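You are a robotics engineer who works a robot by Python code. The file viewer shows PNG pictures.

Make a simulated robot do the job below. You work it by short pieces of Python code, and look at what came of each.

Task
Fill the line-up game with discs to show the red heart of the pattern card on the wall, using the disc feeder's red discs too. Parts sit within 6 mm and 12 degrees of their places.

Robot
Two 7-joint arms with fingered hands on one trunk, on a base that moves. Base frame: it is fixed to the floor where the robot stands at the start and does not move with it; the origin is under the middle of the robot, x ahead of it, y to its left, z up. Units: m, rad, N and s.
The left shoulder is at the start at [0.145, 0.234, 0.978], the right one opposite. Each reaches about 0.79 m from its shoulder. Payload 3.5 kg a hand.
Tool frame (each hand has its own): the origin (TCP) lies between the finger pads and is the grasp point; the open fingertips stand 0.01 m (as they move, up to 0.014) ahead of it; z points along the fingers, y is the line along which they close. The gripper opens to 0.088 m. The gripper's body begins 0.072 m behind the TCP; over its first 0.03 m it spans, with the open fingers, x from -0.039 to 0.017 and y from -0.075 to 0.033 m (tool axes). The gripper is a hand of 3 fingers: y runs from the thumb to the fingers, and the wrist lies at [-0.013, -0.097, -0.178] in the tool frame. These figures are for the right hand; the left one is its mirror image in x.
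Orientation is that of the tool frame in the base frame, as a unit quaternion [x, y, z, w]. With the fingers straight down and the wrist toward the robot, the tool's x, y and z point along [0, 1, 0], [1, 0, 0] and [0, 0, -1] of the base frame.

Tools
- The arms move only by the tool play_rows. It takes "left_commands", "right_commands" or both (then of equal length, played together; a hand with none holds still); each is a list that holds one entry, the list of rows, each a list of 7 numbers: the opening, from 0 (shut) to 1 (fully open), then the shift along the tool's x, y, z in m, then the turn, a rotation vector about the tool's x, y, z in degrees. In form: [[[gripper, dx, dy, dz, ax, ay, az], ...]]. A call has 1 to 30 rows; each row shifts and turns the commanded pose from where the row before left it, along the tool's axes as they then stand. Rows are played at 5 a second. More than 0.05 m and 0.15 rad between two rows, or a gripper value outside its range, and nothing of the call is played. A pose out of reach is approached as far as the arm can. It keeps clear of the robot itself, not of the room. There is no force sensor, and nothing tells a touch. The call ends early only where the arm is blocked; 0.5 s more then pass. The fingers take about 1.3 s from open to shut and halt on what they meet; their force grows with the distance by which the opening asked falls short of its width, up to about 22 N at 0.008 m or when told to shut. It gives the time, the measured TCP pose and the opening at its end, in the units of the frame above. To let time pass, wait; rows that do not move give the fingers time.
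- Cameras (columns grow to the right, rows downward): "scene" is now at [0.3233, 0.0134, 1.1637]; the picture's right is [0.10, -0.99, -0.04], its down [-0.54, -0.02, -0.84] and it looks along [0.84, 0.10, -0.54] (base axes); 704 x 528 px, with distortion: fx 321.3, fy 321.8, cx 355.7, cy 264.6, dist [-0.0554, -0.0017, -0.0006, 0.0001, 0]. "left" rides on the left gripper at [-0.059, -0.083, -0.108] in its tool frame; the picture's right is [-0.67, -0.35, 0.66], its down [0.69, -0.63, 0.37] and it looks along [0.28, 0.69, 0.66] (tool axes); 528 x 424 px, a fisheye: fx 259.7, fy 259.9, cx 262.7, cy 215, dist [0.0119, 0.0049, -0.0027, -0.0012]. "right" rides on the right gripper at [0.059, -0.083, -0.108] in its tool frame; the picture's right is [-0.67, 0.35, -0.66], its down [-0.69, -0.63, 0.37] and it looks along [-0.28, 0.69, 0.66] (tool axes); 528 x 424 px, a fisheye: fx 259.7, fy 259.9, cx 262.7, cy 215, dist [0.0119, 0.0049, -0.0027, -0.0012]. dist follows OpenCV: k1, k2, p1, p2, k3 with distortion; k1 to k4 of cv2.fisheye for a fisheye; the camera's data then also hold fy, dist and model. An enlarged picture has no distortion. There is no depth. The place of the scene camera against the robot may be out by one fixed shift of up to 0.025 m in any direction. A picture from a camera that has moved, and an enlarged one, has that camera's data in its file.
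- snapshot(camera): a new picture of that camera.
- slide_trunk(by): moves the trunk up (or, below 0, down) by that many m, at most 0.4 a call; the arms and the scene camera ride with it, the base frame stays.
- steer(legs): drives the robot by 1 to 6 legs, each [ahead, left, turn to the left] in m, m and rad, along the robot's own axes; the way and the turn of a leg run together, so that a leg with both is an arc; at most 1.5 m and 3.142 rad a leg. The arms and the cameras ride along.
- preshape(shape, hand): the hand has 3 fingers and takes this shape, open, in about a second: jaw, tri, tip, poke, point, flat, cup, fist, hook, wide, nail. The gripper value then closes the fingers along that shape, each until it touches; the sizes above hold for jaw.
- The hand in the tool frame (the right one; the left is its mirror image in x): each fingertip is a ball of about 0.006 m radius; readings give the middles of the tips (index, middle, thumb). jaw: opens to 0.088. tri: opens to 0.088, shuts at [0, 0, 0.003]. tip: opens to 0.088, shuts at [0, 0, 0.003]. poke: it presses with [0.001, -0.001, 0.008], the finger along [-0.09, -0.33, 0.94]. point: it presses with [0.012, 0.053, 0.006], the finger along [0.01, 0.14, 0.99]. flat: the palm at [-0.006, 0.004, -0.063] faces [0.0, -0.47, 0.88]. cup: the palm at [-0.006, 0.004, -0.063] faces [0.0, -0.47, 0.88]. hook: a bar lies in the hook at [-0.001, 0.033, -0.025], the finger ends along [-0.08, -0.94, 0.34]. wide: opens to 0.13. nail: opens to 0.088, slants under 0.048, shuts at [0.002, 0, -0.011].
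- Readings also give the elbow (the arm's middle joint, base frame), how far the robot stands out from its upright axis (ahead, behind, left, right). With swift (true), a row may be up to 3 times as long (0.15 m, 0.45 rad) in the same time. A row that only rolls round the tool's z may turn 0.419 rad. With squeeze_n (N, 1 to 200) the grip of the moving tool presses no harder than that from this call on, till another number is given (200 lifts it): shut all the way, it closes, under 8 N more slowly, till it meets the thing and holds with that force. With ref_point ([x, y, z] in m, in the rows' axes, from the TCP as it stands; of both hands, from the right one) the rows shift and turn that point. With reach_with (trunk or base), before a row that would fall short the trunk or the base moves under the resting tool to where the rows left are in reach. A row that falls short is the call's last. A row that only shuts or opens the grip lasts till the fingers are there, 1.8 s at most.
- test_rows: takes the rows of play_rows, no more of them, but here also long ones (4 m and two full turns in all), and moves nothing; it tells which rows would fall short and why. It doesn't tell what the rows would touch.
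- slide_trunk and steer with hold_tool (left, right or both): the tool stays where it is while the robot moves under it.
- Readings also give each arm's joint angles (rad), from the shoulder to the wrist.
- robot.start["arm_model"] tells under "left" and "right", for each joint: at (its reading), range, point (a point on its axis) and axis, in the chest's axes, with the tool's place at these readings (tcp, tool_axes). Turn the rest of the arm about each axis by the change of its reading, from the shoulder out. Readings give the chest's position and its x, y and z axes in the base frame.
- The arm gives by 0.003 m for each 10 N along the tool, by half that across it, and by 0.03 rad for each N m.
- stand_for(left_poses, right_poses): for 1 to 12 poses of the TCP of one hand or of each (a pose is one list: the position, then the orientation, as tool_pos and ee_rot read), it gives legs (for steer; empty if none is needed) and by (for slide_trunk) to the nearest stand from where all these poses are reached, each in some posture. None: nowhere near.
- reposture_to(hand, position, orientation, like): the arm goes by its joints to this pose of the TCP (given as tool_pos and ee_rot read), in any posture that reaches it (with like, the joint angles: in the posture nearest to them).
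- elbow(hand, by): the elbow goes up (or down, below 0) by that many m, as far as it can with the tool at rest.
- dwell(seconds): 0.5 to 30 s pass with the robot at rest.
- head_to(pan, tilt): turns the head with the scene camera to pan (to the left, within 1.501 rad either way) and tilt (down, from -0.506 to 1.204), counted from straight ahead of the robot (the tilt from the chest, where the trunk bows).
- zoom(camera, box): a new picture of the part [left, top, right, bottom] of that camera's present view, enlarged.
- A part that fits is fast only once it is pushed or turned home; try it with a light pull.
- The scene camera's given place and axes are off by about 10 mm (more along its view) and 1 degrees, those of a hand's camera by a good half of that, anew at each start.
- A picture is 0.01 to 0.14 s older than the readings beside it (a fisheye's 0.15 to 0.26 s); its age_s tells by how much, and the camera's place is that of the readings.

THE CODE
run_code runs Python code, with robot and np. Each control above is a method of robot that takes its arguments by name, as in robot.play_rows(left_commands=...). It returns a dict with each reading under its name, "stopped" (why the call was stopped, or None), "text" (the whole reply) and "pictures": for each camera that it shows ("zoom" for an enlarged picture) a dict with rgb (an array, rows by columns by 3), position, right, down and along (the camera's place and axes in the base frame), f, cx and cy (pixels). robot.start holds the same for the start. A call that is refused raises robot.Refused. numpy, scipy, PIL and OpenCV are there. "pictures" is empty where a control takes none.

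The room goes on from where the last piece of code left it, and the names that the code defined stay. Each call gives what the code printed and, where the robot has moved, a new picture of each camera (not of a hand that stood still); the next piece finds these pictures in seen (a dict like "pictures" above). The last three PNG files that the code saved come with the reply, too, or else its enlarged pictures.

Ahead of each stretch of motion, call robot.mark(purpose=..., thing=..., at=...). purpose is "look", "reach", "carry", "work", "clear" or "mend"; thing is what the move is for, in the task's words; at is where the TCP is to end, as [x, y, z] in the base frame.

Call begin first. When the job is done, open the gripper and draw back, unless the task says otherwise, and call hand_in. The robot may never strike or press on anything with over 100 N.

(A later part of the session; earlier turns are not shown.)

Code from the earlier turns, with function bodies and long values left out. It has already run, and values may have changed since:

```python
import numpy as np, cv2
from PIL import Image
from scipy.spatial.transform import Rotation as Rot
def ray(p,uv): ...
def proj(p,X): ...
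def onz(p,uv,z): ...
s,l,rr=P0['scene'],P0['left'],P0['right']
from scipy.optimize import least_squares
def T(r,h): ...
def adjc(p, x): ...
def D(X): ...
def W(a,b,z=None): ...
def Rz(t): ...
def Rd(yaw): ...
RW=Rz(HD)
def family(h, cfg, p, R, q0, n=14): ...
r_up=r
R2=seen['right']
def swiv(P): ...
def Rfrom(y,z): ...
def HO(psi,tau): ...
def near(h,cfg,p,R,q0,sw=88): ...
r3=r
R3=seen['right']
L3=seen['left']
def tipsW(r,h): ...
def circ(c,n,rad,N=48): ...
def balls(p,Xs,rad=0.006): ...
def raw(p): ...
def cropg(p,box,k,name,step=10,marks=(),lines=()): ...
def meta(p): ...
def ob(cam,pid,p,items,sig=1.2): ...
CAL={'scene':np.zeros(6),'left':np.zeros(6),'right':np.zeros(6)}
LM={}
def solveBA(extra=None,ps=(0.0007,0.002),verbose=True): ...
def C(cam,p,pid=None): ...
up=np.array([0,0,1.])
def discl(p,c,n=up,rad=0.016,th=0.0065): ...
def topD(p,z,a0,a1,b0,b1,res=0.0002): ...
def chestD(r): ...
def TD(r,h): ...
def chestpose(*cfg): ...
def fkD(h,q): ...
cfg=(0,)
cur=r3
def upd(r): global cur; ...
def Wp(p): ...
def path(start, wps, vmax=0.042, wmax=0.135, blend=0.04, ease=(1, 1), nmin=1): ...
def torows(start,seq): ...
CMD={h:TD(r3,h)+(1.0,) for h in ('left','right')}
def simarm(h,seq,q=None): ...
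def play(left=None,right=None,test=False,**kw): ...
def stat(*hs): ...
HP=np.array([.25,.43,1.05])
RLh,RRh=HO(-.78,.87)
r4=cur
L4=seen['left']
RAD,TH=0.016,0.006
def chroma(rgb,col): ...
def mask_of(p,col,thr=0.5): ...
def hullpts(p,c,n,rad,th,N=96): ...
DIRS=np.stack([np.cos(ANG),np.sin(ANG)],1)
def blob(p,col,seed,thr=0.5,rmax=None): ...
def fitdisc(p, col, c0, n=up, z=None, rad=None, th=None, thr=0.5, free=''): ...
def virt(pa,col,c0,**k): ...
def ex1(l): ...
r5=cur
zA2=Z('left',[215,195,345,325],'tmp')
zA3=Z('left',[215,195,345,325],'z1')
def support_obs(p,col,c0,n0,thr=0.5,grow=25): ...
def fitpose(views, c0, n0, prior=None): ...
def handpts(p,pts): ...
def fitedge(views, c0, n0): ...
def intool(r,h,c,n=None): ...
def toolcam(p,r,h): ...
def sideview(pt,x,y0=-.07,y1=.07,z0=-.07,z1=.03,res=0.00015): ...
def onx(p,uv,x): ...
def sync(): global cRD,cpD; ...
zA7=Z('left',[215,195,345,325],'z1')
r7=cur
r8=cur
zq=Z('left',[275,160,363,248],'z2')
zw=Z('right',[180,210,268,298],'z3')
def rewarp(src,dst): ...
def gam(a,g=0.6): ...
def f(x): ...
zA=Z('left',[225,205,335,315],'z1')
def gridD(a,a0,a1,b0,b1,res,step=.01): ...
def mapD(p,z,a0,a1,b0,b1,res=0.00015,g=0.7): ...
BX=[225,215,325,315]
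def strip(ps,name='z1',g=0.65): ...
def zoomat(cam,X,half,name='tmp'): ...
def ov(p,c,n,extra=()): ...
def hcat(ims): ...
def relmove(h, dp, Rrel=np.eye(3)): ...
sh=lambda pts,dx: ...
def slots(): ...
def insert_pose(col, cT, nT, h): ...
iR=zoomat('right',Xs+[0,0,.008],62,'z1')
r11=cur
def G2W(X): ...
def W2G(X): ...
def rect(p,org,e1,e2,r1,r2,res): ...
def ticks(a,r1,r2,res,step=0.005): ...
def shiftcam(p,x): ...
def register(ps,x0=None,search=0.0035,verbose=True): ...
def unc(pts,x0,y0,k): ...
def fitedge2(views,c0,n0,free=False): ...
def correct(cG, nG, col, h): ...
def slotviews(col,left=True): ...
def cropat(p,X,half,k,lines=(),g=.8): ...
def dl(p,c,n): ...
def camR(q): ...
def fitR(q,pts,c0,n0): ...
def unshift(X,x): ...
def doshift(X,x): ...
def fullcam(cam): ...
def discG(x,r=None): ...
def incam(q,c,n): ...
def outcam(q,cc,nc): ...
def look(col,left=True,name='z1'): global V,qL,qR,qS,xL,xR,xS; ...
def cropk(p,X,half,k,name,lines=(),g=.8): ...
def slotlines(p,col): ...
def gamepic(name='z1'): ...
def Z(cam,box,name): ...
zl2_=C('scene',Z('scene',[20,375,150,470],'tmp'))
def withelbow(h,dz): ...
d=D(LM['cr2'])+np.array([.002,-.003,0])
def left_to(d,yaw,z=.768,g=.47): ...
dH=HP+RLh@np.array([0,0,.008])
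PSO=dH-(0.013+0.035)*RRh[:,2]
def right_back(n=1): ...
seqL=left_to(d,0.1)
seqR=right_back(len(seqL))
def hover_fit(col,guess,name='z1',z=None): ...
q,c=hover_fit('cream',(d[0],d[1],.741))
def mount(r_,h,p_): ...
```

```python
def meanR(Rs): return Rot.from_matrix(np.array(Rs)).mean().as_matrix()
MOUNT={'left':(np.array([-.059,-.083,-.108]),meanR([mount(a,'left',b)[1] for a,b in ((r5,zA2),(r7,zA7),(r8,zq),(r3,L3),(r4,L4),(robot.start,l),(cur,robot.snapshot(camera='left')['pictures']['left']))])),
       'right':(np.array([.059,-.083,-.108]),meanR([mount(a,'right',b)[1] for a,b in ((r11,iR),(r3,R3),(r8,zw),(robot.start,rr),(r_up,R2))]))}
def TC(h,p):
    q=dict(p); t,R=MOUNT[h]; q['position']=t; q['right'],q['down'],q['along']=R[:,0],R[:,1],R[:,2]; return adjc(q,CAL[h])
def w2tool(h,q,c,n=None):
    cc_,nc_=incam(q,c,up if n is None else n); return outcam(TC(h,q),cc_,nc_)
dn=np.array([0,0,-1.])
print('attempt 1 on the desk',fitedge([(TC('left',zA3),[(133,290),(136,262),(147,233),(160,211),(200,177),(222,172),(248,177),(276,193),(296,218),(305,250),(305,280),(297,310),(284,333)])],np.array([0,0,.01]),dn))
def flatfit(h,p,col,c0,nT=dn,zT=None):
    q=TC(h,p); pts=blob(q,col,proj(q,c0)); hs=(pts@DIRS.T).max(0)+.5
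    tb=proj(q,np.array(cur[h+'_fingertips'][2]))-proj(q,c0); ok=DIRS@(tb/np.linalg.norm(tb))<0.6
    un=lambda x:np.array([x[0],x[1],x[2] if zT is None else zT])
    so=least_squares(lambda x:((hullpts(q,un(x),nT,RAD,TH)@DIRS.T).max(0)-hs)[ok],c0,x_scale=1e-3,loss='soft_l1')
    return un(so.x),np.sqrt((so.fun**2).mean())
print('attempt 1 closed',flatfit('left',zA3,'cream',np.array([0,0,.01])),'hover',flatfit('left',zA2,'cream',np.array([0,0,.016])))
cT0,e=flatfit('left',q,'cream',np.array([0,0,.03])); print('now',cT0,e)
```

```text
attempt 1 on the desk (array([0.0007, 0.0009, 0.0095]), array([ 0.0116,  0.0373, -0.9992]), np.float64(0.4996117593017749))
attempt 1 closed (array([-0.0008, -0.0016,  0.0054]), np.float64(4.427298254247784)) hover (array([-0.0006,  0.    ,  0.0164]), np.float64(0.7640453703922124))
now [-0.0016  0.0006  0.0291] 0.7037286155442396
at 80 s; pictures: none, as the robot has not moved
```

```python
ZG=0.0093
def descend(h,cT0,g=.47,xy=(-.0003,-.0005),zg=None):
    p,R=relmove(h,np.array(cT0)-np.array([xy[0],xy[1],zg or ZG])); p0=CMD[h][0]
    return path(CMD[h],[(np.array([p[0],p[1],(p[2]+p0[2])/2]),R,g),(p,R,g)],vmax=0.009,blend=.003)
def close(h,n=2,rows=3):
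    p,R,_=CMD[h]; play(**{h:[(p,R,0.0)]*rows},squeeze_n=n); return cur[h+'_opening']
def lift(h,dzs=(.005,.013,.022)):
    p,R,_=CMD[h]; play(**{h:[(p+np.array([0,0,dz]),R,0.0) for dz in dzs]},squeeze_n=2); return cur[h+'_opening']
def stat(*hs):
    for h in hs or ('left','right'):
        p,R=TD(cur,h); t=cur[h+'_fingertips']
        print(h,'t=%.1f'%cur['clock'],p,'err',np.round((p-CMD[h][0])*1e3,1),'open',cur[h+'_opening'],'tips',t[0],t[2],'q',np.round(cur[h+'_joint angles'],2))
play(left=descend('left',cT0))
op=close('left'); g0=Z('left',BX,'tmp')
if 0.027<op<0.034:
    lift('left'); g1=Z('left',BX,'tmp'); strip([g0,g1])
else: strip([g0])
```

```text
left t=80.7 [0.0593 0.9269 0.749 ] err [-0.2 -0.2  0.8] open 0.0413 tips [0.0008, 0.0256, 0.003] [-0.0002, -0.0274, 0.0019] q [-0.56  0.74  0.25  1.85  1.04 -0.78  0.19]
left t=82.1 [0.0591 0.9267 0.7493] err [-0.4 -0.5  1.1] open 0.0286 tips [0.0003, 0.0198, 0.0034] [-0.0001, -0.0208, 0.002] q [-0.56  0.74  0.25  1.85  1.04 -0.78  0.19]
left t=83.1 [0.0593 0.9262 0.7697] err [-0.1 -1.  -0.5] open 0.0288 tips [0.0003, 0.0198, 0.0034] [-0.0006, -0.0224, 0.0016] q [-0.59  0.77  0.28  1.9   1.06 -0.83  0.24]
at 83 s; pictures: scene, left, z1.png
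```

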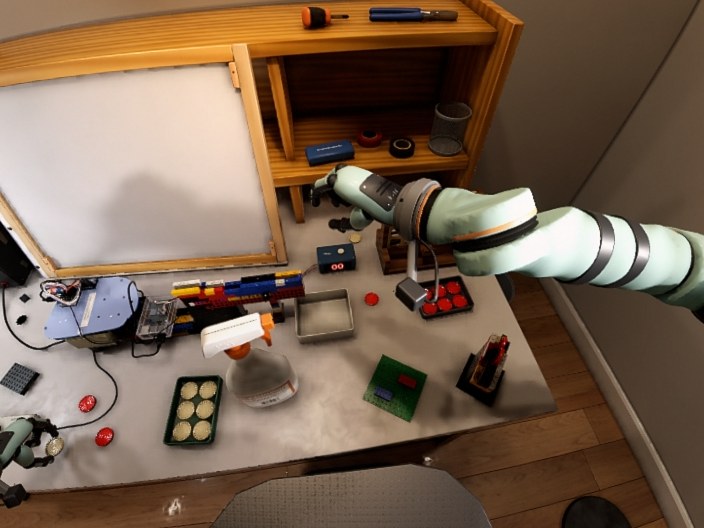

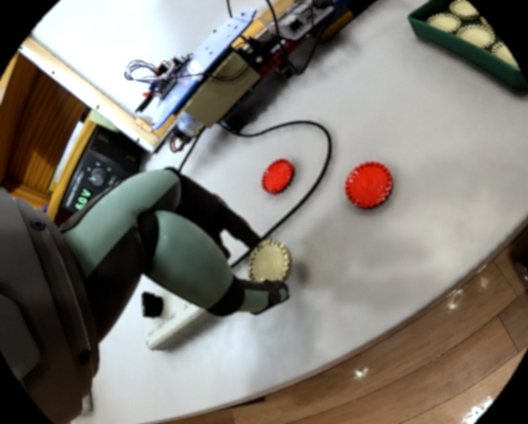

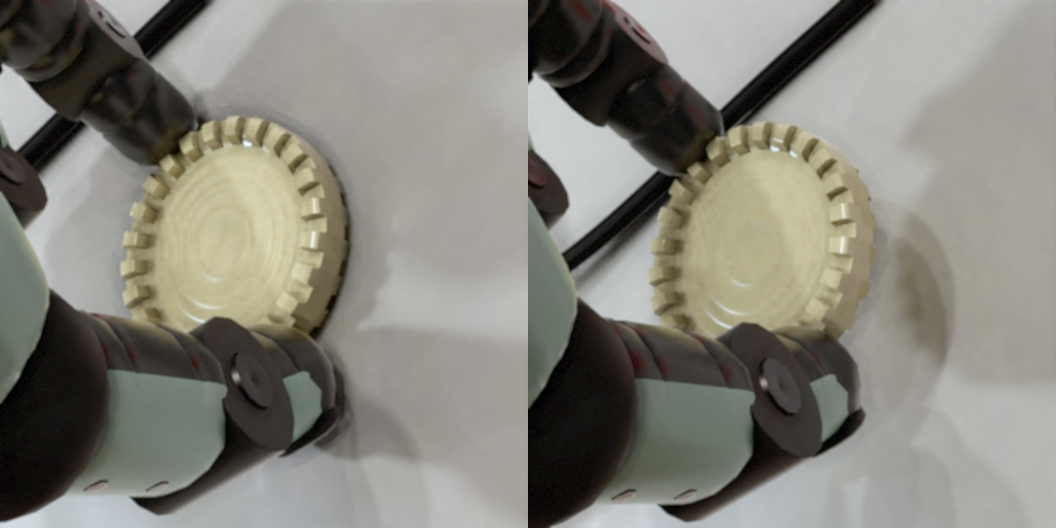

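```python
upd(robot.dwell(seconds=2.0)); stat('left'); g2=Z('left',BX,'tmp'); strip([g1,g2])
```

```text
left t=85.1 [0.0592 0.9261 0.7695] err [-0.3 -1.  -0.7] open 0.0288 tips [0.0003, 0.0198, 0.0034] [-0.0006, -0.0224, 0.0016] q [-0.59  0.77  0.28  1.9   1.06 -0.83  0.24]
at 85 s; pictures: scene, z1.png
```

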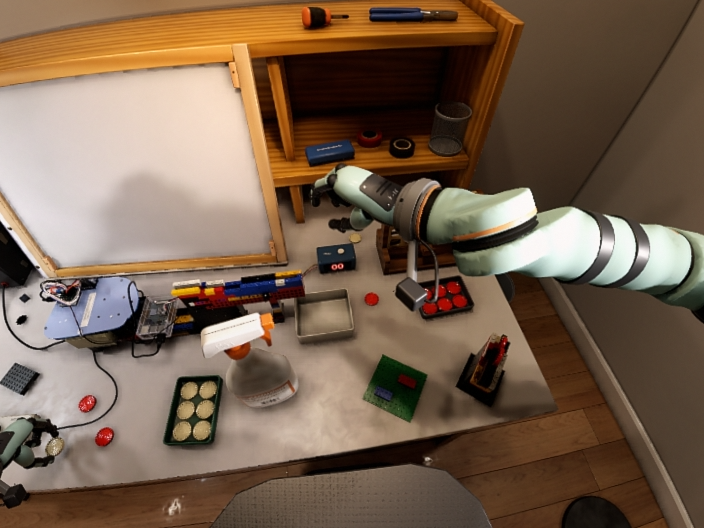

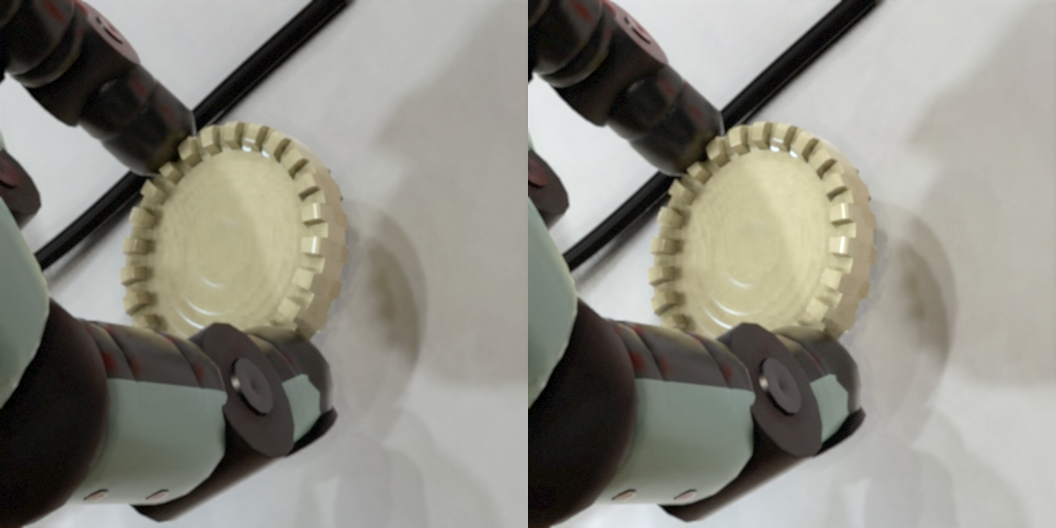

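```python
def cmask(p,col):
    a=cv2.GaussianBlur(p['rgb'],(0,0),0.8).astype(float); R_,G_,B_=a[...,0],a[...,1],a[...,2]
    if col=='red': return (R_>1.9*G_+8)&(R_>1.9*B_+8)&(G_<1.35*B_+14)
    return (G_>0.80*R_)&(G_<1.04*R_)&(B_<0.80*G_)&(R_>70)
def outline(p,col,c0,n0,grow=0.003):
    m=cmask(p,col).astype(np.uint8); mm=np.zeros_like(m)
    cv2.fillConvexPoly(mm,cv2.convexHull(np.round(hullpts(p,c0,n0,RAD+grow,TH+2*grow)).astype(np.int32)),1); m&=mm
    m=cv2.morphologyEx(m,cv2.MORPH_OPEN,np.ones((3,3),np.uint8))
    n,lab,st,ce_=cv2.connectedComponentsWithStats(m); big=st[1:,4].max()
    ys,xs=np.nonzero(np.isin(lab,[i for i in range(1,n) if st[i,4]>0.04*big]))
    hv=cv2.convexHull(np.stack([xs,ys],1).astype(np.int32))[:,0].astype(float)
    d_=hv-hv.mean(0); return hv+0.5*d_/np.linalg.norm(d_,axis=1)[:,None]
def autofit(ps,col,c0,n0,grow=0.004):
    c,n=c0,n0
    for g in (grow,0.0012):
        vw=[(p,outline(p,col,c,n,g)) for p in ps]; c,n,_,_,e=fitedge2(vw,c,n)
    return c,n,e,vw
def ovw(vw,c,n,half=None,size=420,extra=None):
    ims=[]
    for p,pts in vw:
        hp=hullpts(p,c,n,RAD,TH); hf=int(min(np.ptp(hp,axis=0).max()*.72,p['rgb'].shape[0]/2-1)); k=size/(2*hf)
        uv=proj(p,c); h,w=p['rgb'].shape[:2]; x0=int(np.clip(uv[0]-hf,0,w-2*hf)); y0=int(np.clip(uv[1]-hf,0,h-2*hf))
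        a=cropg(dict(rgb=gam(p['rgb'],.8)),(x0,y0,x0+2*hf,y0+2*hf),k,None,lines=dl(p,c,n)+(extra(p) if extra else []))
        for q_ in pts: cv2.circle(a,(int((q_[0]+.5-x0)*k),int((q_[1]+.5-y0)*k)),2,(255,0,255),-1)
        ims.append(a)
    return ims
def left_carry():
    p=CMD['left'][0]; yaw=np.arctan2(CMD['left'][1][1,1],CMD['left'][1][0,1])
    return path(CMD['left'],[((p[0],p[1],.81),Rd(yaw),0),((.17,p[1]-.02,.93),Rd(yaw*.7-.05),0),((.25,.70,1.06),HO(-.5,.3)[0],0),(HP,RLh,0)],vmax=0.04)
def ho_measure(col):
    Xd=W(*(HP+RLh@np.array([0,-.001,.0095]))); n0=-RW@RLh[:,2]
    pL=zoomat('left',Xd,55); pS=zoomat('scene',Xd,44); pR=zoomat('right',Xd,50)
    cL,nL,e1,v1=autofit([TC('left',pL)],col,np.array([0,0,.0095]),dn)
    cS,nS,e2,v2=autofit([C('scene',pS)],col,Xd,n0,0.006)
    pr_,Rr_,_=CMD['right']; pl_,Rl_,_=CMD['left']
    a=(Rr_.T@(pl_+Rl_@cL-pr_),Rr_.T@Rl_@nL); b=(Rr_.T@(D(cS)-pr_),Rr_.T@RW.T@nS)
    print('L tool',cL,nL,'%.2f'%e1,'\nin right frame: L',a,'\n S',b,'%.2f'%e2)
    qR_=TC('right',pR)
    Image.fromarray(hcat(ovw(v1,cL,nL)+ovw(v2,cS,nS)+ovw([(qR_,[])],a[0],a[1]))).save('z1.png'); return a,b
robot.mark(purpose="carry", thing="cream disc", at=Wp(HP))
sync(); seqL=left_carry(); simarm('left',seqL)
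play(left=seqL,squeeze_n=2)
a,b=ho_measure('cream')
```

```text
left 20 rows; bottle 0.112 margin 0.46 err 0.0000 |q6| 0.85 dq 0.19 [ 0.94  0.67 -0.57  1.63  2.09 -1.34  0.75] elbow [0.09 0.79 1.06]
left t=90.0 [0.2489 0.4295 1.0523] err [-1.1 -0.5  2.3] open 0.0001 tips [-0.002, 0.0024, 0.0028] [0.0002, -0.0057, 0.0032] q [ 0.93  0.67 -0.56  1.64  2.09 -1.35  0.76]
Traceback (most recent call last):
  File "code80", line 44, in <module>
    a,b=ho_measure('cream')
        ~~~~~~~~~~^^^^^^^^^
  File "code80", line 34, in ho_measure
    cL,nL,e1,v1=autofit([TC('left',pL)],col,np.array([0,0,.0095]),dn)
                ~~~~~~~^^^^^^^^^^^^^^^^^^^^^^^^^^^^^^^^^^^^^^^^^^^^^^
  File "code80", line 17, in autofit
    vw=[(p,outline(p,col,c,n,g)) for p in ps]; c,n,_,_,e=fitedge2(vw,c,n)
           ~~~~~~~^^^^^^^^^^^^^
  File "code80", line 10, in outline
    n,lab,st,ce_=cv2.connectedComponentsWithStats(m); big=st[1:,4].max()
                                                          ~~~~~~~~~~~~^^
ValueError: zero-size array to reduction operation maximum which has no identity
at 90 s; pictures: scene, left, 230_zoom.png, 232_zoom.png, 234_zoom.png
```

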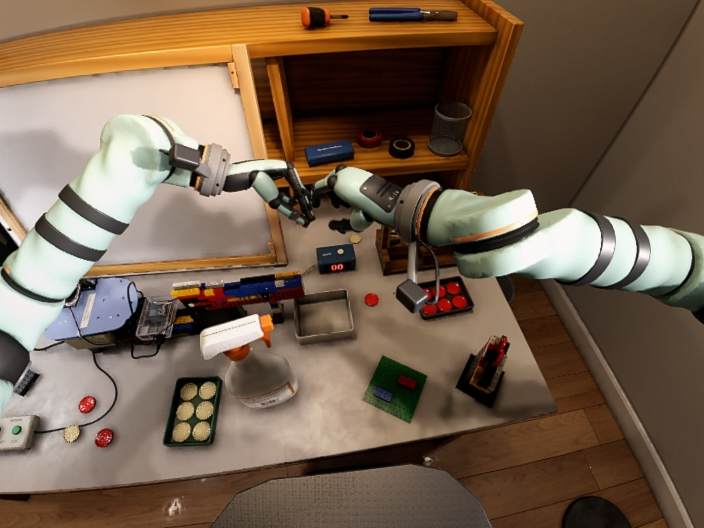

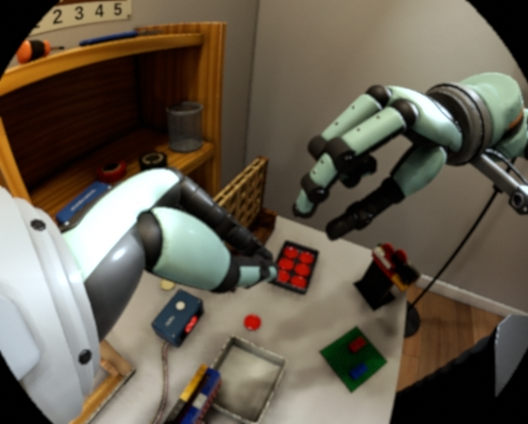

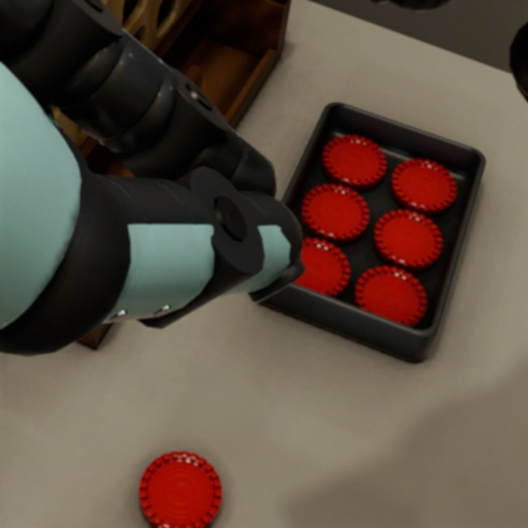

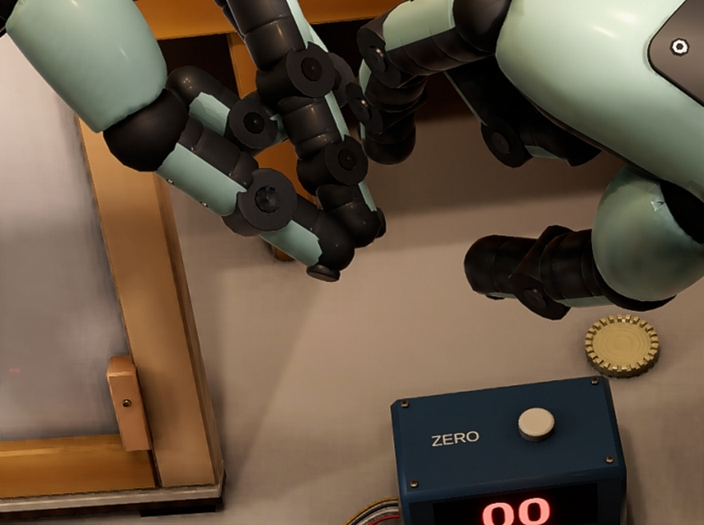

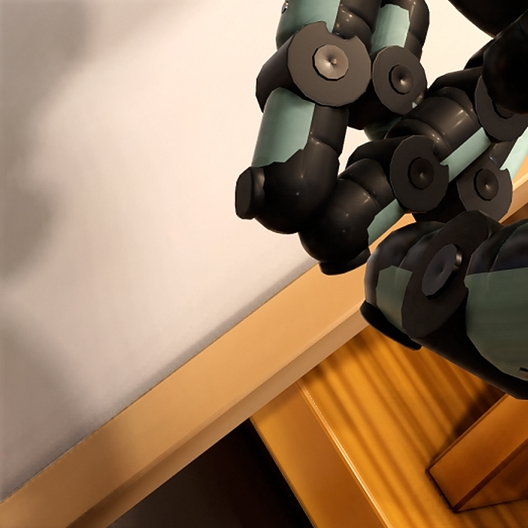

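```python
zd=C('scene',Z('scene',[30,395,130,470],'z1'))
c0=onz(zd,proj(zd,onz(C('scene',seen['scene']),(72,434),0.74)),0.739)
c,n,e,vw=autofit([zd],'cream',c0,up,0.004); print(D(c),RW.T@n,e)
o_,d_=ray(zd,proj(zd,c)); c2=o_+d_*(0.739-o_[2])/d_[2]; print(D(c2))
Image.fromarray(hcat([mapD(zd,0.737,.04,.14,.86,.97,0.00022)]+ovw(vw,c,n))).save('z2.png')
```

```text
[0.088  0.9243 0.735 ] [-0.1253  0.153   0.9802] 1.2627009261287143
[0.087  0.9211 0.739 ]
at 90 s; pictures: z1.png, z2.png
```

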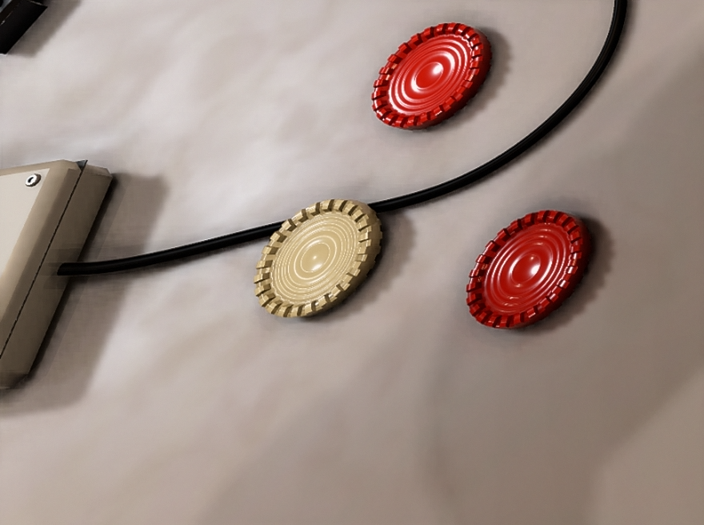

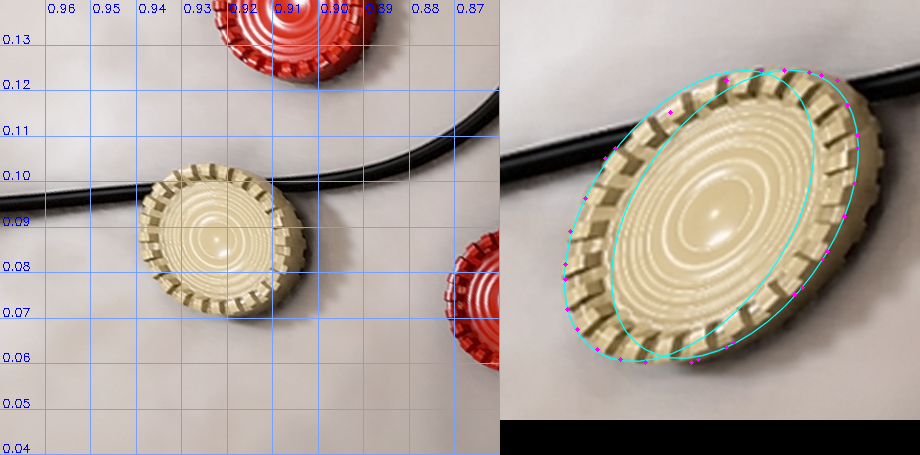

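```python
d=np.array([.0875,.9185,0.742]); sync()
def left_to(d,yaw,z=.768,g=.47):
    return [(p,R,g) for p,R,_ in path(CMD['left'],[((.25,.70,1.06),Rz(np.clip(yaw,-1,1)*.2)@HO(-.5,.3)[0],g),((.17,d[1]-.02,.93),Rd(yaw*.7-.05),g),((d[0],d[1],.81),Rd(yaw),g),((d[0],d[1],z),Rd(yaw),g)])]
for y in (-1.5,-1.3,1.3,1.55): print(y,end=' '); simarm('left',left_to(d,y))
```

```text
-1.5 left 19 rows; bottle 0.113 margin 0.57 err 0.0000 |q6| 1.36 dq 0.17 [-0.09  0.89  0.21  1.32  2.17 -1.93 -1.23] elbow [-0.17  0.91  1.01]
-1.3 left 19 rows; bottle 0.113 margin 0.65 err 0.0000 |q6| 1.36 dq 0.16 [-0.16  0.87  0.26  1.38  2.11 -1.78 -1.14] elbow [-0.19  0.91  1.01]
1.3 left 22 rows; bottle 0.112 margin 0.29 err 0.0001 |q6| 1.15 dq 0.16 [-0.16  1.24 -0.44  2.    0.84 -1.69  2.61] elbow [-0.17  0.95  1.08]
1.55 left 23 rows; bottle 0.112 margin 0.07 err 0.0001 |q6| 1.19 dq 0.17 [-0.02  1.26 -0.56  1.95  1.06 -1.87  2.91] elbow [-0.14  0.95  1.08]
at 90 s; pictures: none, as the robot has not moved
```

```python
robot.mark(purpose="mend", thing="cream disc", at=Wp((d[0],d[1],.749)))
play(left=left_to(d,-1.5))
def cmask(p,col):
    a=cv2.GaussianBlur(p['rgb'],(0,0),0.8).astype(float); R_,G_,B_=a[...,0],a[...,1],a[...,2]
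    if col=='red': return (R_>1.9*G_+8)&(R_>1.9*B_+8)&(G_<1.35*B_+14)
    return (G_>0.72*R_)&(G_<1.04*R_)&(B_<0.80*G_)&(R_>50)
def hover(h,col,c0=(0,0,.028),n0=dn,name='z1'):
    p_,R_=T(cur,h); q=TC(h,zoomat(h,p_+R_@np.array(c0),55))
    c,n,e,vw=autofit([q],col,np.array(c0),n0,0.006); print('disc in tool',c,n,'%.2f'%e)
    Image.fromarray(hcat([gam(q['rgb'],.8)]+ovw(vw,c,n,size=528))).save(name+'.png'); return q,c,n
q,c,n=hover('left','cream')
```

```text
left t=94.8 [0.0858 0.9192 0.7705] err [-1.7  0.7  2.5] open 0.0399 tips [0.0002, 0.026, 0.0029] [0.0001, -0.0274, 0.0021] q [-0.08  0.88  0.22  1.31  2.17 -1.95 -1.22]
disc in tool [0.0006 0.0112 0.0307] [-0.0805  0.0033 -0.9967] 1.43
at 95 s; pictures: scene, left, z1.png
```

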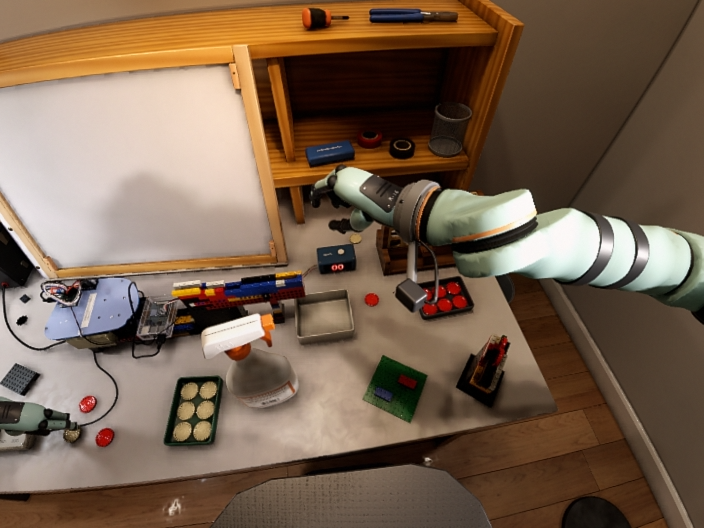

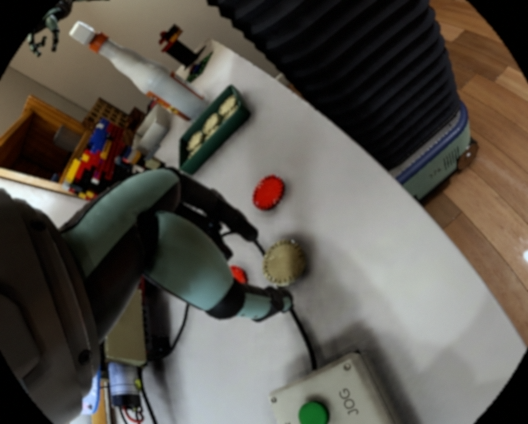

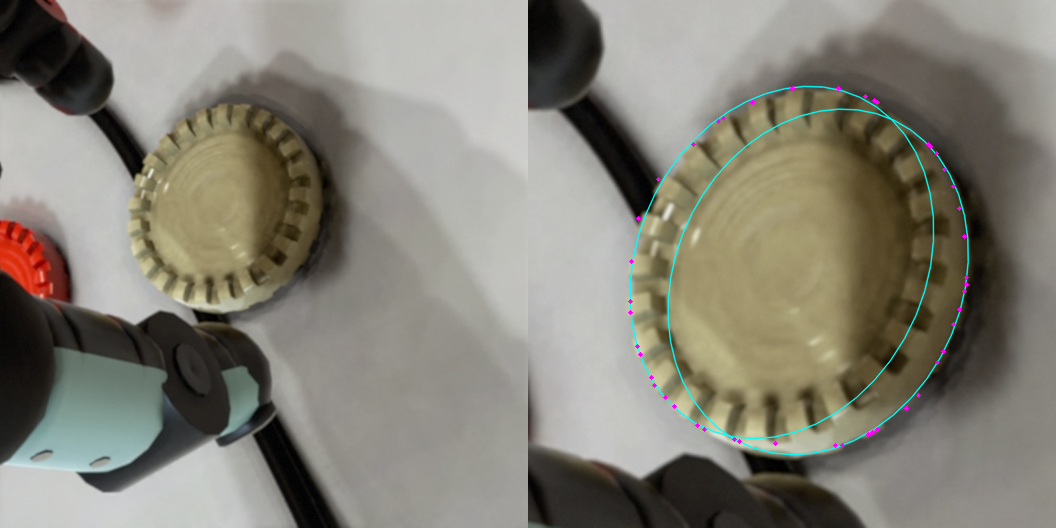

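```python
def ringfit(q,pts,c0,n0):
    global TH
    t=TH; TH=1e-5; c,n,_,_,e=fitedge2([(q,pts)],np.array(c0),n0); TH=t; return c-n*t/2,n,e
c,n,e=ringfit(q,[(128,222),(131,192),(141,163),(158,138),(185,114),(212,103),(240,102),(268,112),(290,134),(305,165),(310,195),(308,228),(297,258),(276,283),(245,301),(213,306),(185,301),(160,286),(139,260)],(0,.008,.025),dn); print(c,n,e)
Image.fromarray(hcat(ovw([(q,[])],c,n,size=528))).save('z1.png')
```

```text
[0.0008 0.0115 0.0322] [-0.0923 -0.1633 -0.9823] 1.1180101916549894
at 95 s; pictures: z1.png
```

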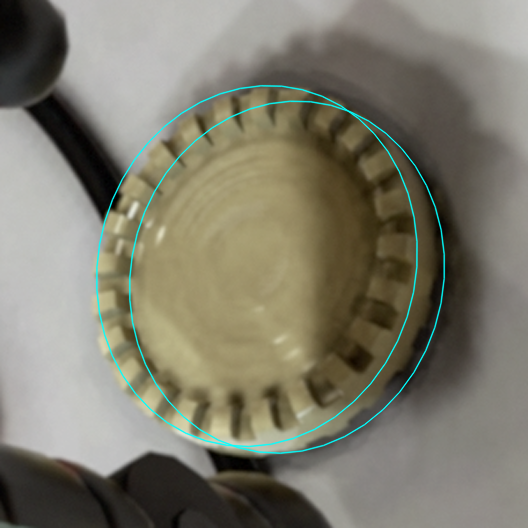

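```python
c,n,_,_,e=fitedge2([(q,[(128,222),(131,192),(141,163),(158,138),(185,114),(212,103),(240,102),(268,110),(297,128),(318,158),(328,195),(326,230),(313,265),(290,293),(260,310),(228,314),(195,308),(160,287),(139,260)])],c,np.array([-.13,0,-1])); print(c,n,e)
play(left=descend('left',c,zg=0.0075))
op=close('left'); g0=Z('left',BX,'tmp')
if 0.027<op<0.034:
    lift('left'); g1=Z('left',BX,'tmp'); strip([g0,g1])
else: strip([g0])
```

```text
[-0.0005  0.0093  0.0294] [-0.0827 -0.125  -0.9887] 0.7784217000267049
left t=96.2 [0.0862 0.9085 0.7493] err [-1.8 -0.1  3.2] open 0.04 tips [0.0002, 0.026, 0.0029] [0.0, -0.0278, 0.0024] q [-0.06  0.83  0.2   1.29  2.1  -1.91 -1.25]
left t=97.3 [0.0878 0.9081 0.7508] err [-0.2 -0.5  4.7] open 0.0249 tips [0.0, 0.0201, 0.0038] [0.0002, -0.0226, 0.0036] q [-0.06  0.83  0.2   1.29  2.1  -1.92 -1.25]
at 97 s; pictures: scene, left, z1.png
```

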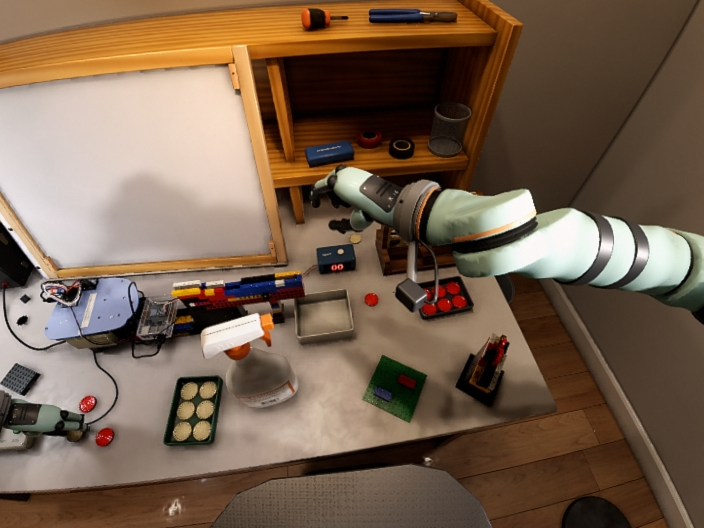

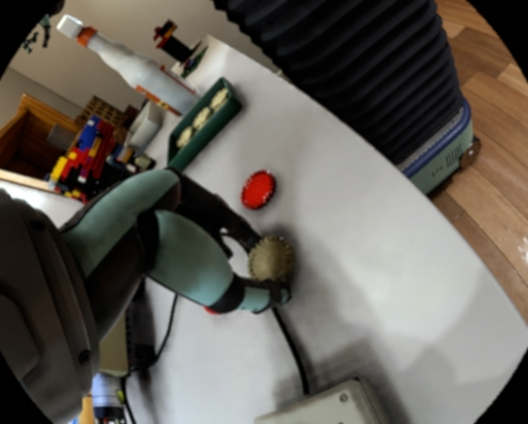

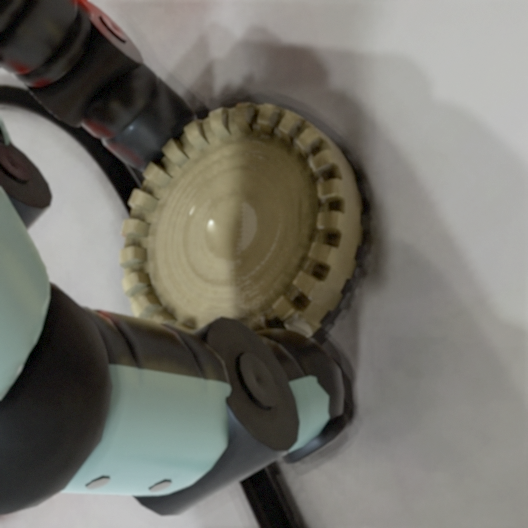

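```python
lift('left',(.001,.002,.003,.004)); g1=Z('left',BX,'tmp')
lift('left',(.004,.011,.018)); g2=Z('left',BX,'tmp'); strip([g0,g1,g2])
```

```text
left t=98.5 [0.0881 0.9094 0.7511] err [0.1 0.7 1. ] open 0.0267 tips [0.0005, 0.0185, 0.0034] [0.0002, -0.0226, 0.0036] q [-0.06  0.84  0.2   1.29  2.11 -1.92 -1.25]
left t=99.6 [0.0898 0.9082 0.7684] err [ 1.8 -0.5  0.3] open 0.0277 tips [0.0005, 0.0185, 0.0034] [0.0002, -0.0226, 0.0036] q [-0.08  0.86  0.22  1.35  2.15 -1.94 -1.19]
at 100 s; pictures: scene, left, z1.png
```

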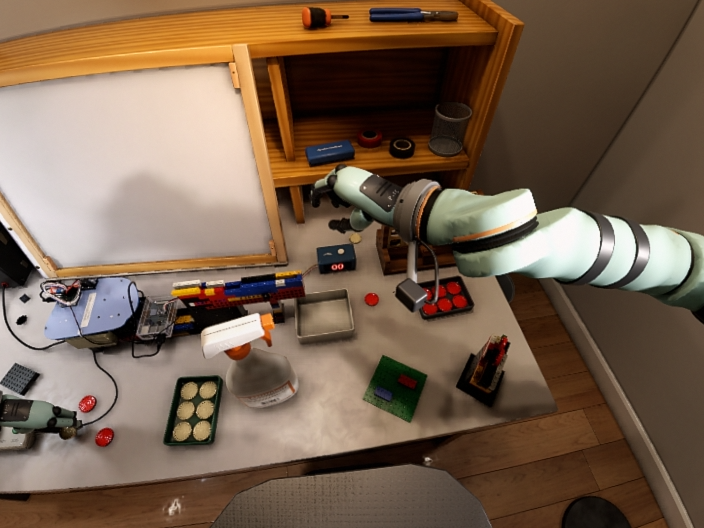

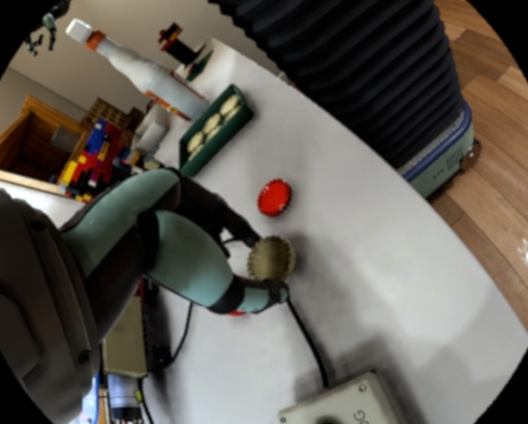

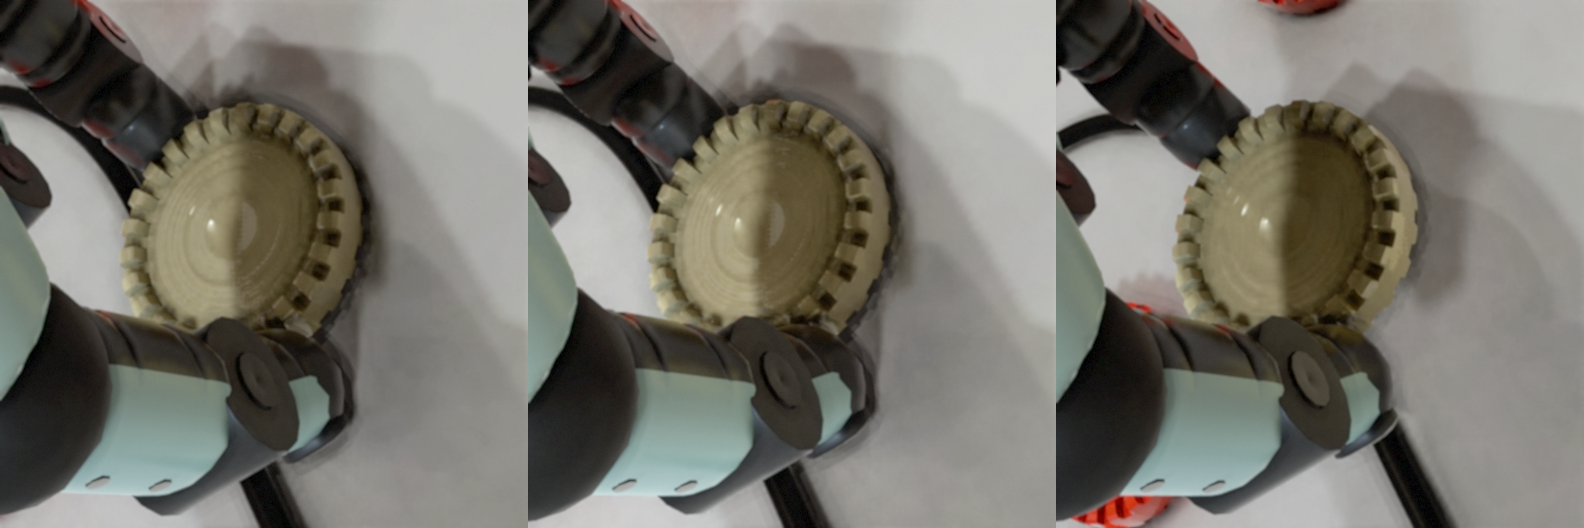

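```python
robot.mark(purpose="carry", thing="cream disc", at=Wp(HP))
sync(); p=CMD['left'][0]
play(left=path(CMD['left'],[((p[0]+.012,p[1]-.005,.83),Rd(-1.45),0)],vmax=0.036),squeeze_n=2)
g3=Z('left',BX,'tmp')
if cur['left_opening']>0.026:
    seq=path(CMD['left'],[((.16,.89,.94),Rd(-1.15),0),((.25,.70,1.06),Rz(-.2)@HO(-.5,.3)[0],0),(HP,RLh,0)],vmax=0.038); simarm('left',seq)
    play(left=seq,squeeze_n=2); g4=Z('left',BX,'tmp'); strip([g2,g3,g4],'z2')
    if cur['left_opening']>0.02: a,b=ho_measure('cream')
else: strip([g2,g3],'z2')
```

```text
left t=100.9 [0.1003 0.9042 0.8312] err [0.3 0.6 1.2] open 0.0276 tips [0.0002, 0.0196, 0.0027] [-0.0005, -0.0203, 0.0032] q [-0.12  0.99  0.25  1.5   2.28 -1.92 -1.01]
left 19 rows; bottle 0.112 margin 0.54 err 0.0000 |q6| 1.32 dq 0.16 [ 0.95  0.69 -0.59  1.64  2.1  -1.32  0.74] elbow [0.09 0.79 1.07]
left t=105.7 [0.2498 0.4315 1.0506] err [-0.2  1.5  0.6] open 0.0273 tips [0.0002, 0.0201, 0.0041] [0.0, -0.0211, 0.002] q [ 0.94  0.68 -0.57  1.64  2.1  -1.34  0.75]
L tool [-0.0041  0.0008  0.0048] [-0.1552  0.0978 -0.983 ] 4.31 
in right frame: L (array([-0.0008,  0.0032,  0.0439]), array([-0.0978,  0.983 , -0.1552])) 
 S (array([ 0.0591,  0.0077, -0.0672]), array([ 0.1117,  0.9248, -0.3637])) 1.40
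at 106 s; pictures: scene, left, z2.png, z1.png
```

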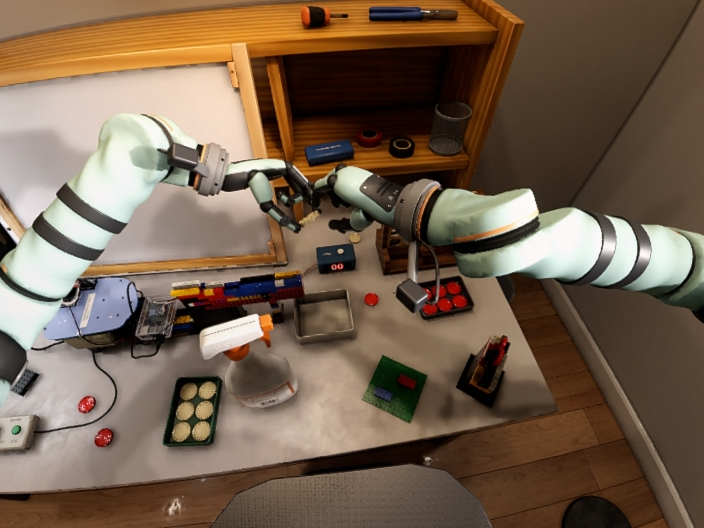

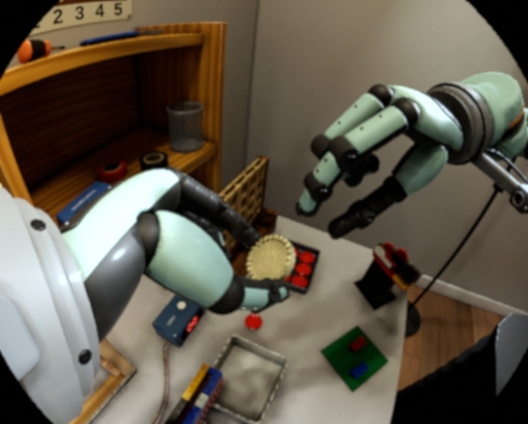

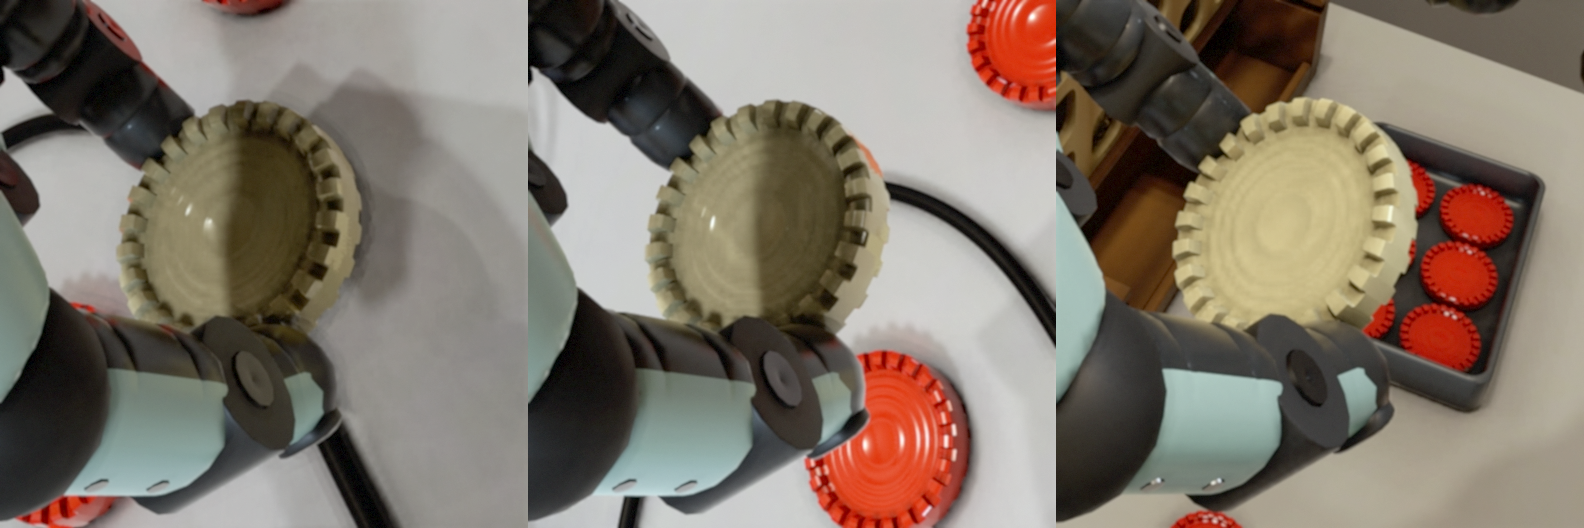

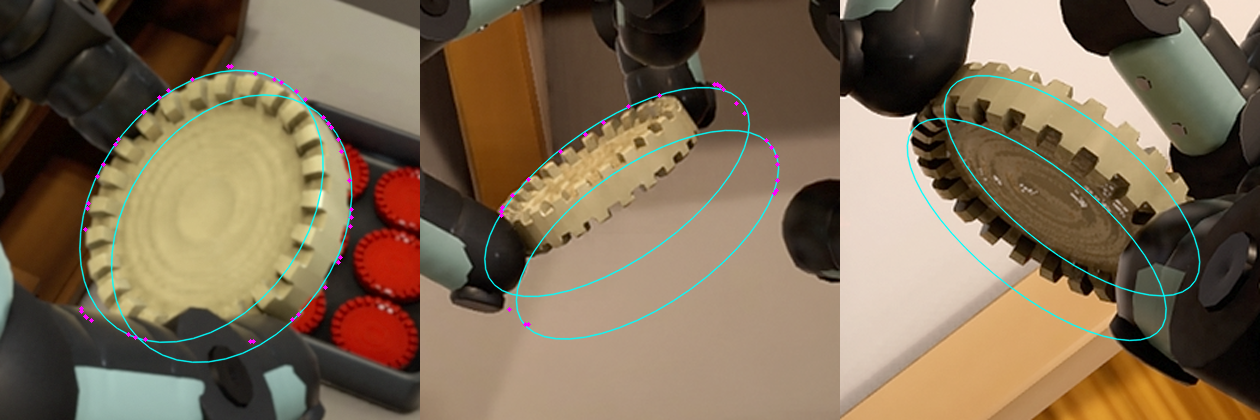

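```python
def cmask(p,col):
    a=cv2.GaussianBlur(p['rgb'],(0,0),0.8).astype(float); R_,G_,B_=a[...,0],a[...,1],a[...,2]
    if col=='red': return (R_>1.9*G_+8)&(R_>1.9*B_+8)&(G_<1.35*B_+14)
    return (2*G_-B_-R_>0.10*G_+2.5)&(G_>0.77*R_)&(G_<1.05*R_)
def ho_measure(col):
    Xd=W(*(HP+RLh@np.array([0,-.001,.008]))); n0=-RW@RLh[:,2]
    pL=zoomat('left',Xd,55); pS=zoomat('scene',Xd,44); pR=zoomat('right',Xd,50)
    pr_,Rr_,_=CMD['right']; pl_,Rl_,_=CMD['left']
    cL,nL,e1,v1=autofit([TC('left',pL)],col,np.array([0,0,.008]),dn)
    a=(Rr_.T@(pl_+Rl_@cL-pr_),Rr_.T@Rl_@nL)
    cS,nS,e2,v2=autofit([C('scene',pS)],col,Xd,RW@Rl_@nL,0.005); b=(Rr_.T@(D(cS)-pr_),Rr_.T@RW.T@nS)
    cR,nR,e3,v3=autofit([TC('right',pR)],col,a[0],a[1],0.005)
    f=lambda c,n,e:'%s %s %.1f'%(np.round(c*1e3,1),np.round(n,3),e)
    print('L tool',f(cL,nL,e1),'\nright frame: L',f(*a,e1),'\n S',f(*b,e2),'\n R',f(cR,nR,e3))
    Image.fromarray(hcat(ovw(v1,cL,nL)+ovw(v2,cS,nS)+ovw(v3,cR,nR))).save('z1.png'); return a,b,(cR,nR),(v1,v2,v3)
a,b,c3,vv=ho_measure('cream')
```

```text
L tool [-3.2  2.6  7.2] [-0.159  0.044 -0.986] 4.1 
right frame: L [-2.6  0.8 44.8] [-0.044  0.986 -0.159] 4.1 
 S [-21.3   3.   79.9] [-0.026  0.986 -0.162] 1.5 
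 R [ 1.  -0.4 36. ] [-0.13   0.979 -0.156] 5.8
at 106 s; pictures: z1.png
```

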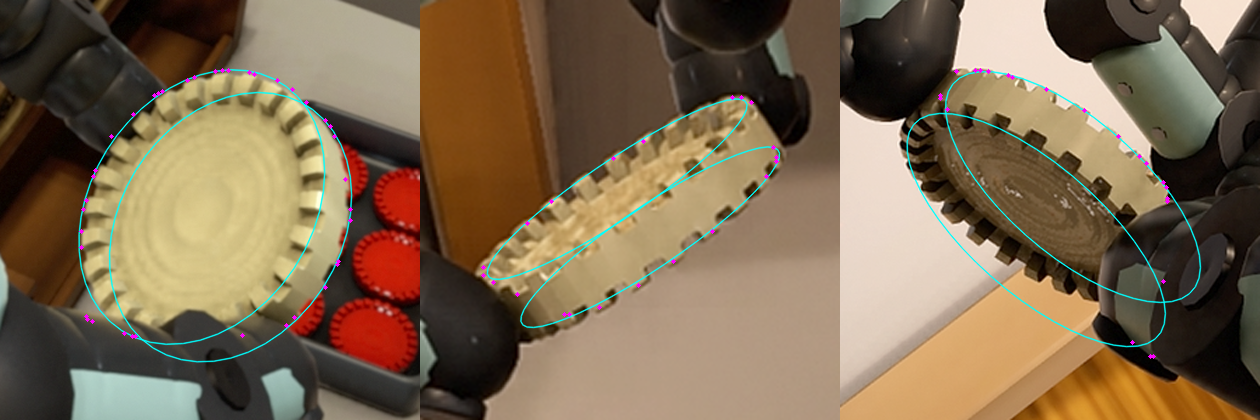

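```python
def cmask(p,col):
    a=cv2.GaussianBlur(p['rgb'],(0,0),0.8).astype(float); R_,G_,B_=a[...,0],a[...,1],a[...,2]
    if col=='red': return (R_>1.9*G_+8)&(R_>1.9*B_+8)&(G_<1.35*B_+14)
    return (2*G_-B_-R_>0.10*G_+3.5)&(G_>0.77*R_)&(G_<1.05*R_)&(G_>62)
def take(cR_,nR_,GZ=0.0125):
    nR_=np.array(nR_)/np.linalg.norm(nR_); Rrel=Rfrom(nR_,np.array([0,0,1.])-nR_*nR_[2])
    pg,Rg=relmove('right',np.array(cR_)-Rrel@np.array([0,-0.0004,GZ]),Rrel)
    robot.mark(purpose="reach", thing="disc in the left hand", at=Wp(pg))
    play(right=path(CMD['right'],[(pg-0.018*Rg[:,2],Rg,CMD['right'][2]),(pg,Rg,CMD['right'][2])],vmax=0.016,wmax=.1,blend=.005))
    play(right=[(pg,Rg,0.0)]*2,squeeze_n=2.5)
    Xd=W(*(pg+Rg@[0,0,GZ]))
    Image.fromarray(hcat([gam(zoomat(c_,Xd,hf)['rgb'],.75) for c_,hf in (('right',44),('scene',44))])).save('z1.png')
take(a[0]+np.array([.002,.0015,.001]),(a[1]+b[1])/2)
```

```text
right t=107.0 [0.2387 0.4207 1.056 ] err [-1.1  1.7 -0.4] open 0.0227 tips [0.0001, 0.0171, 0.0031] [0.0, -0.0177, 0.0036] q [ 0.76  0.78 -0.85  2.22  0.22 -0.71  1.18]
right t=108.7 [0.2385 0.4205 1.0562] err [-1.3  1.5 -0.2] open 0.0018 tips [0.0007, 0.0094, 0.0037] [-0.0003, -0.0069, 0.0028] q [ 0.76  0.78 -0.85  2.22  0.22 -0.71  1.18]
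at 109 s; pictures: scene, right, z1.png
```

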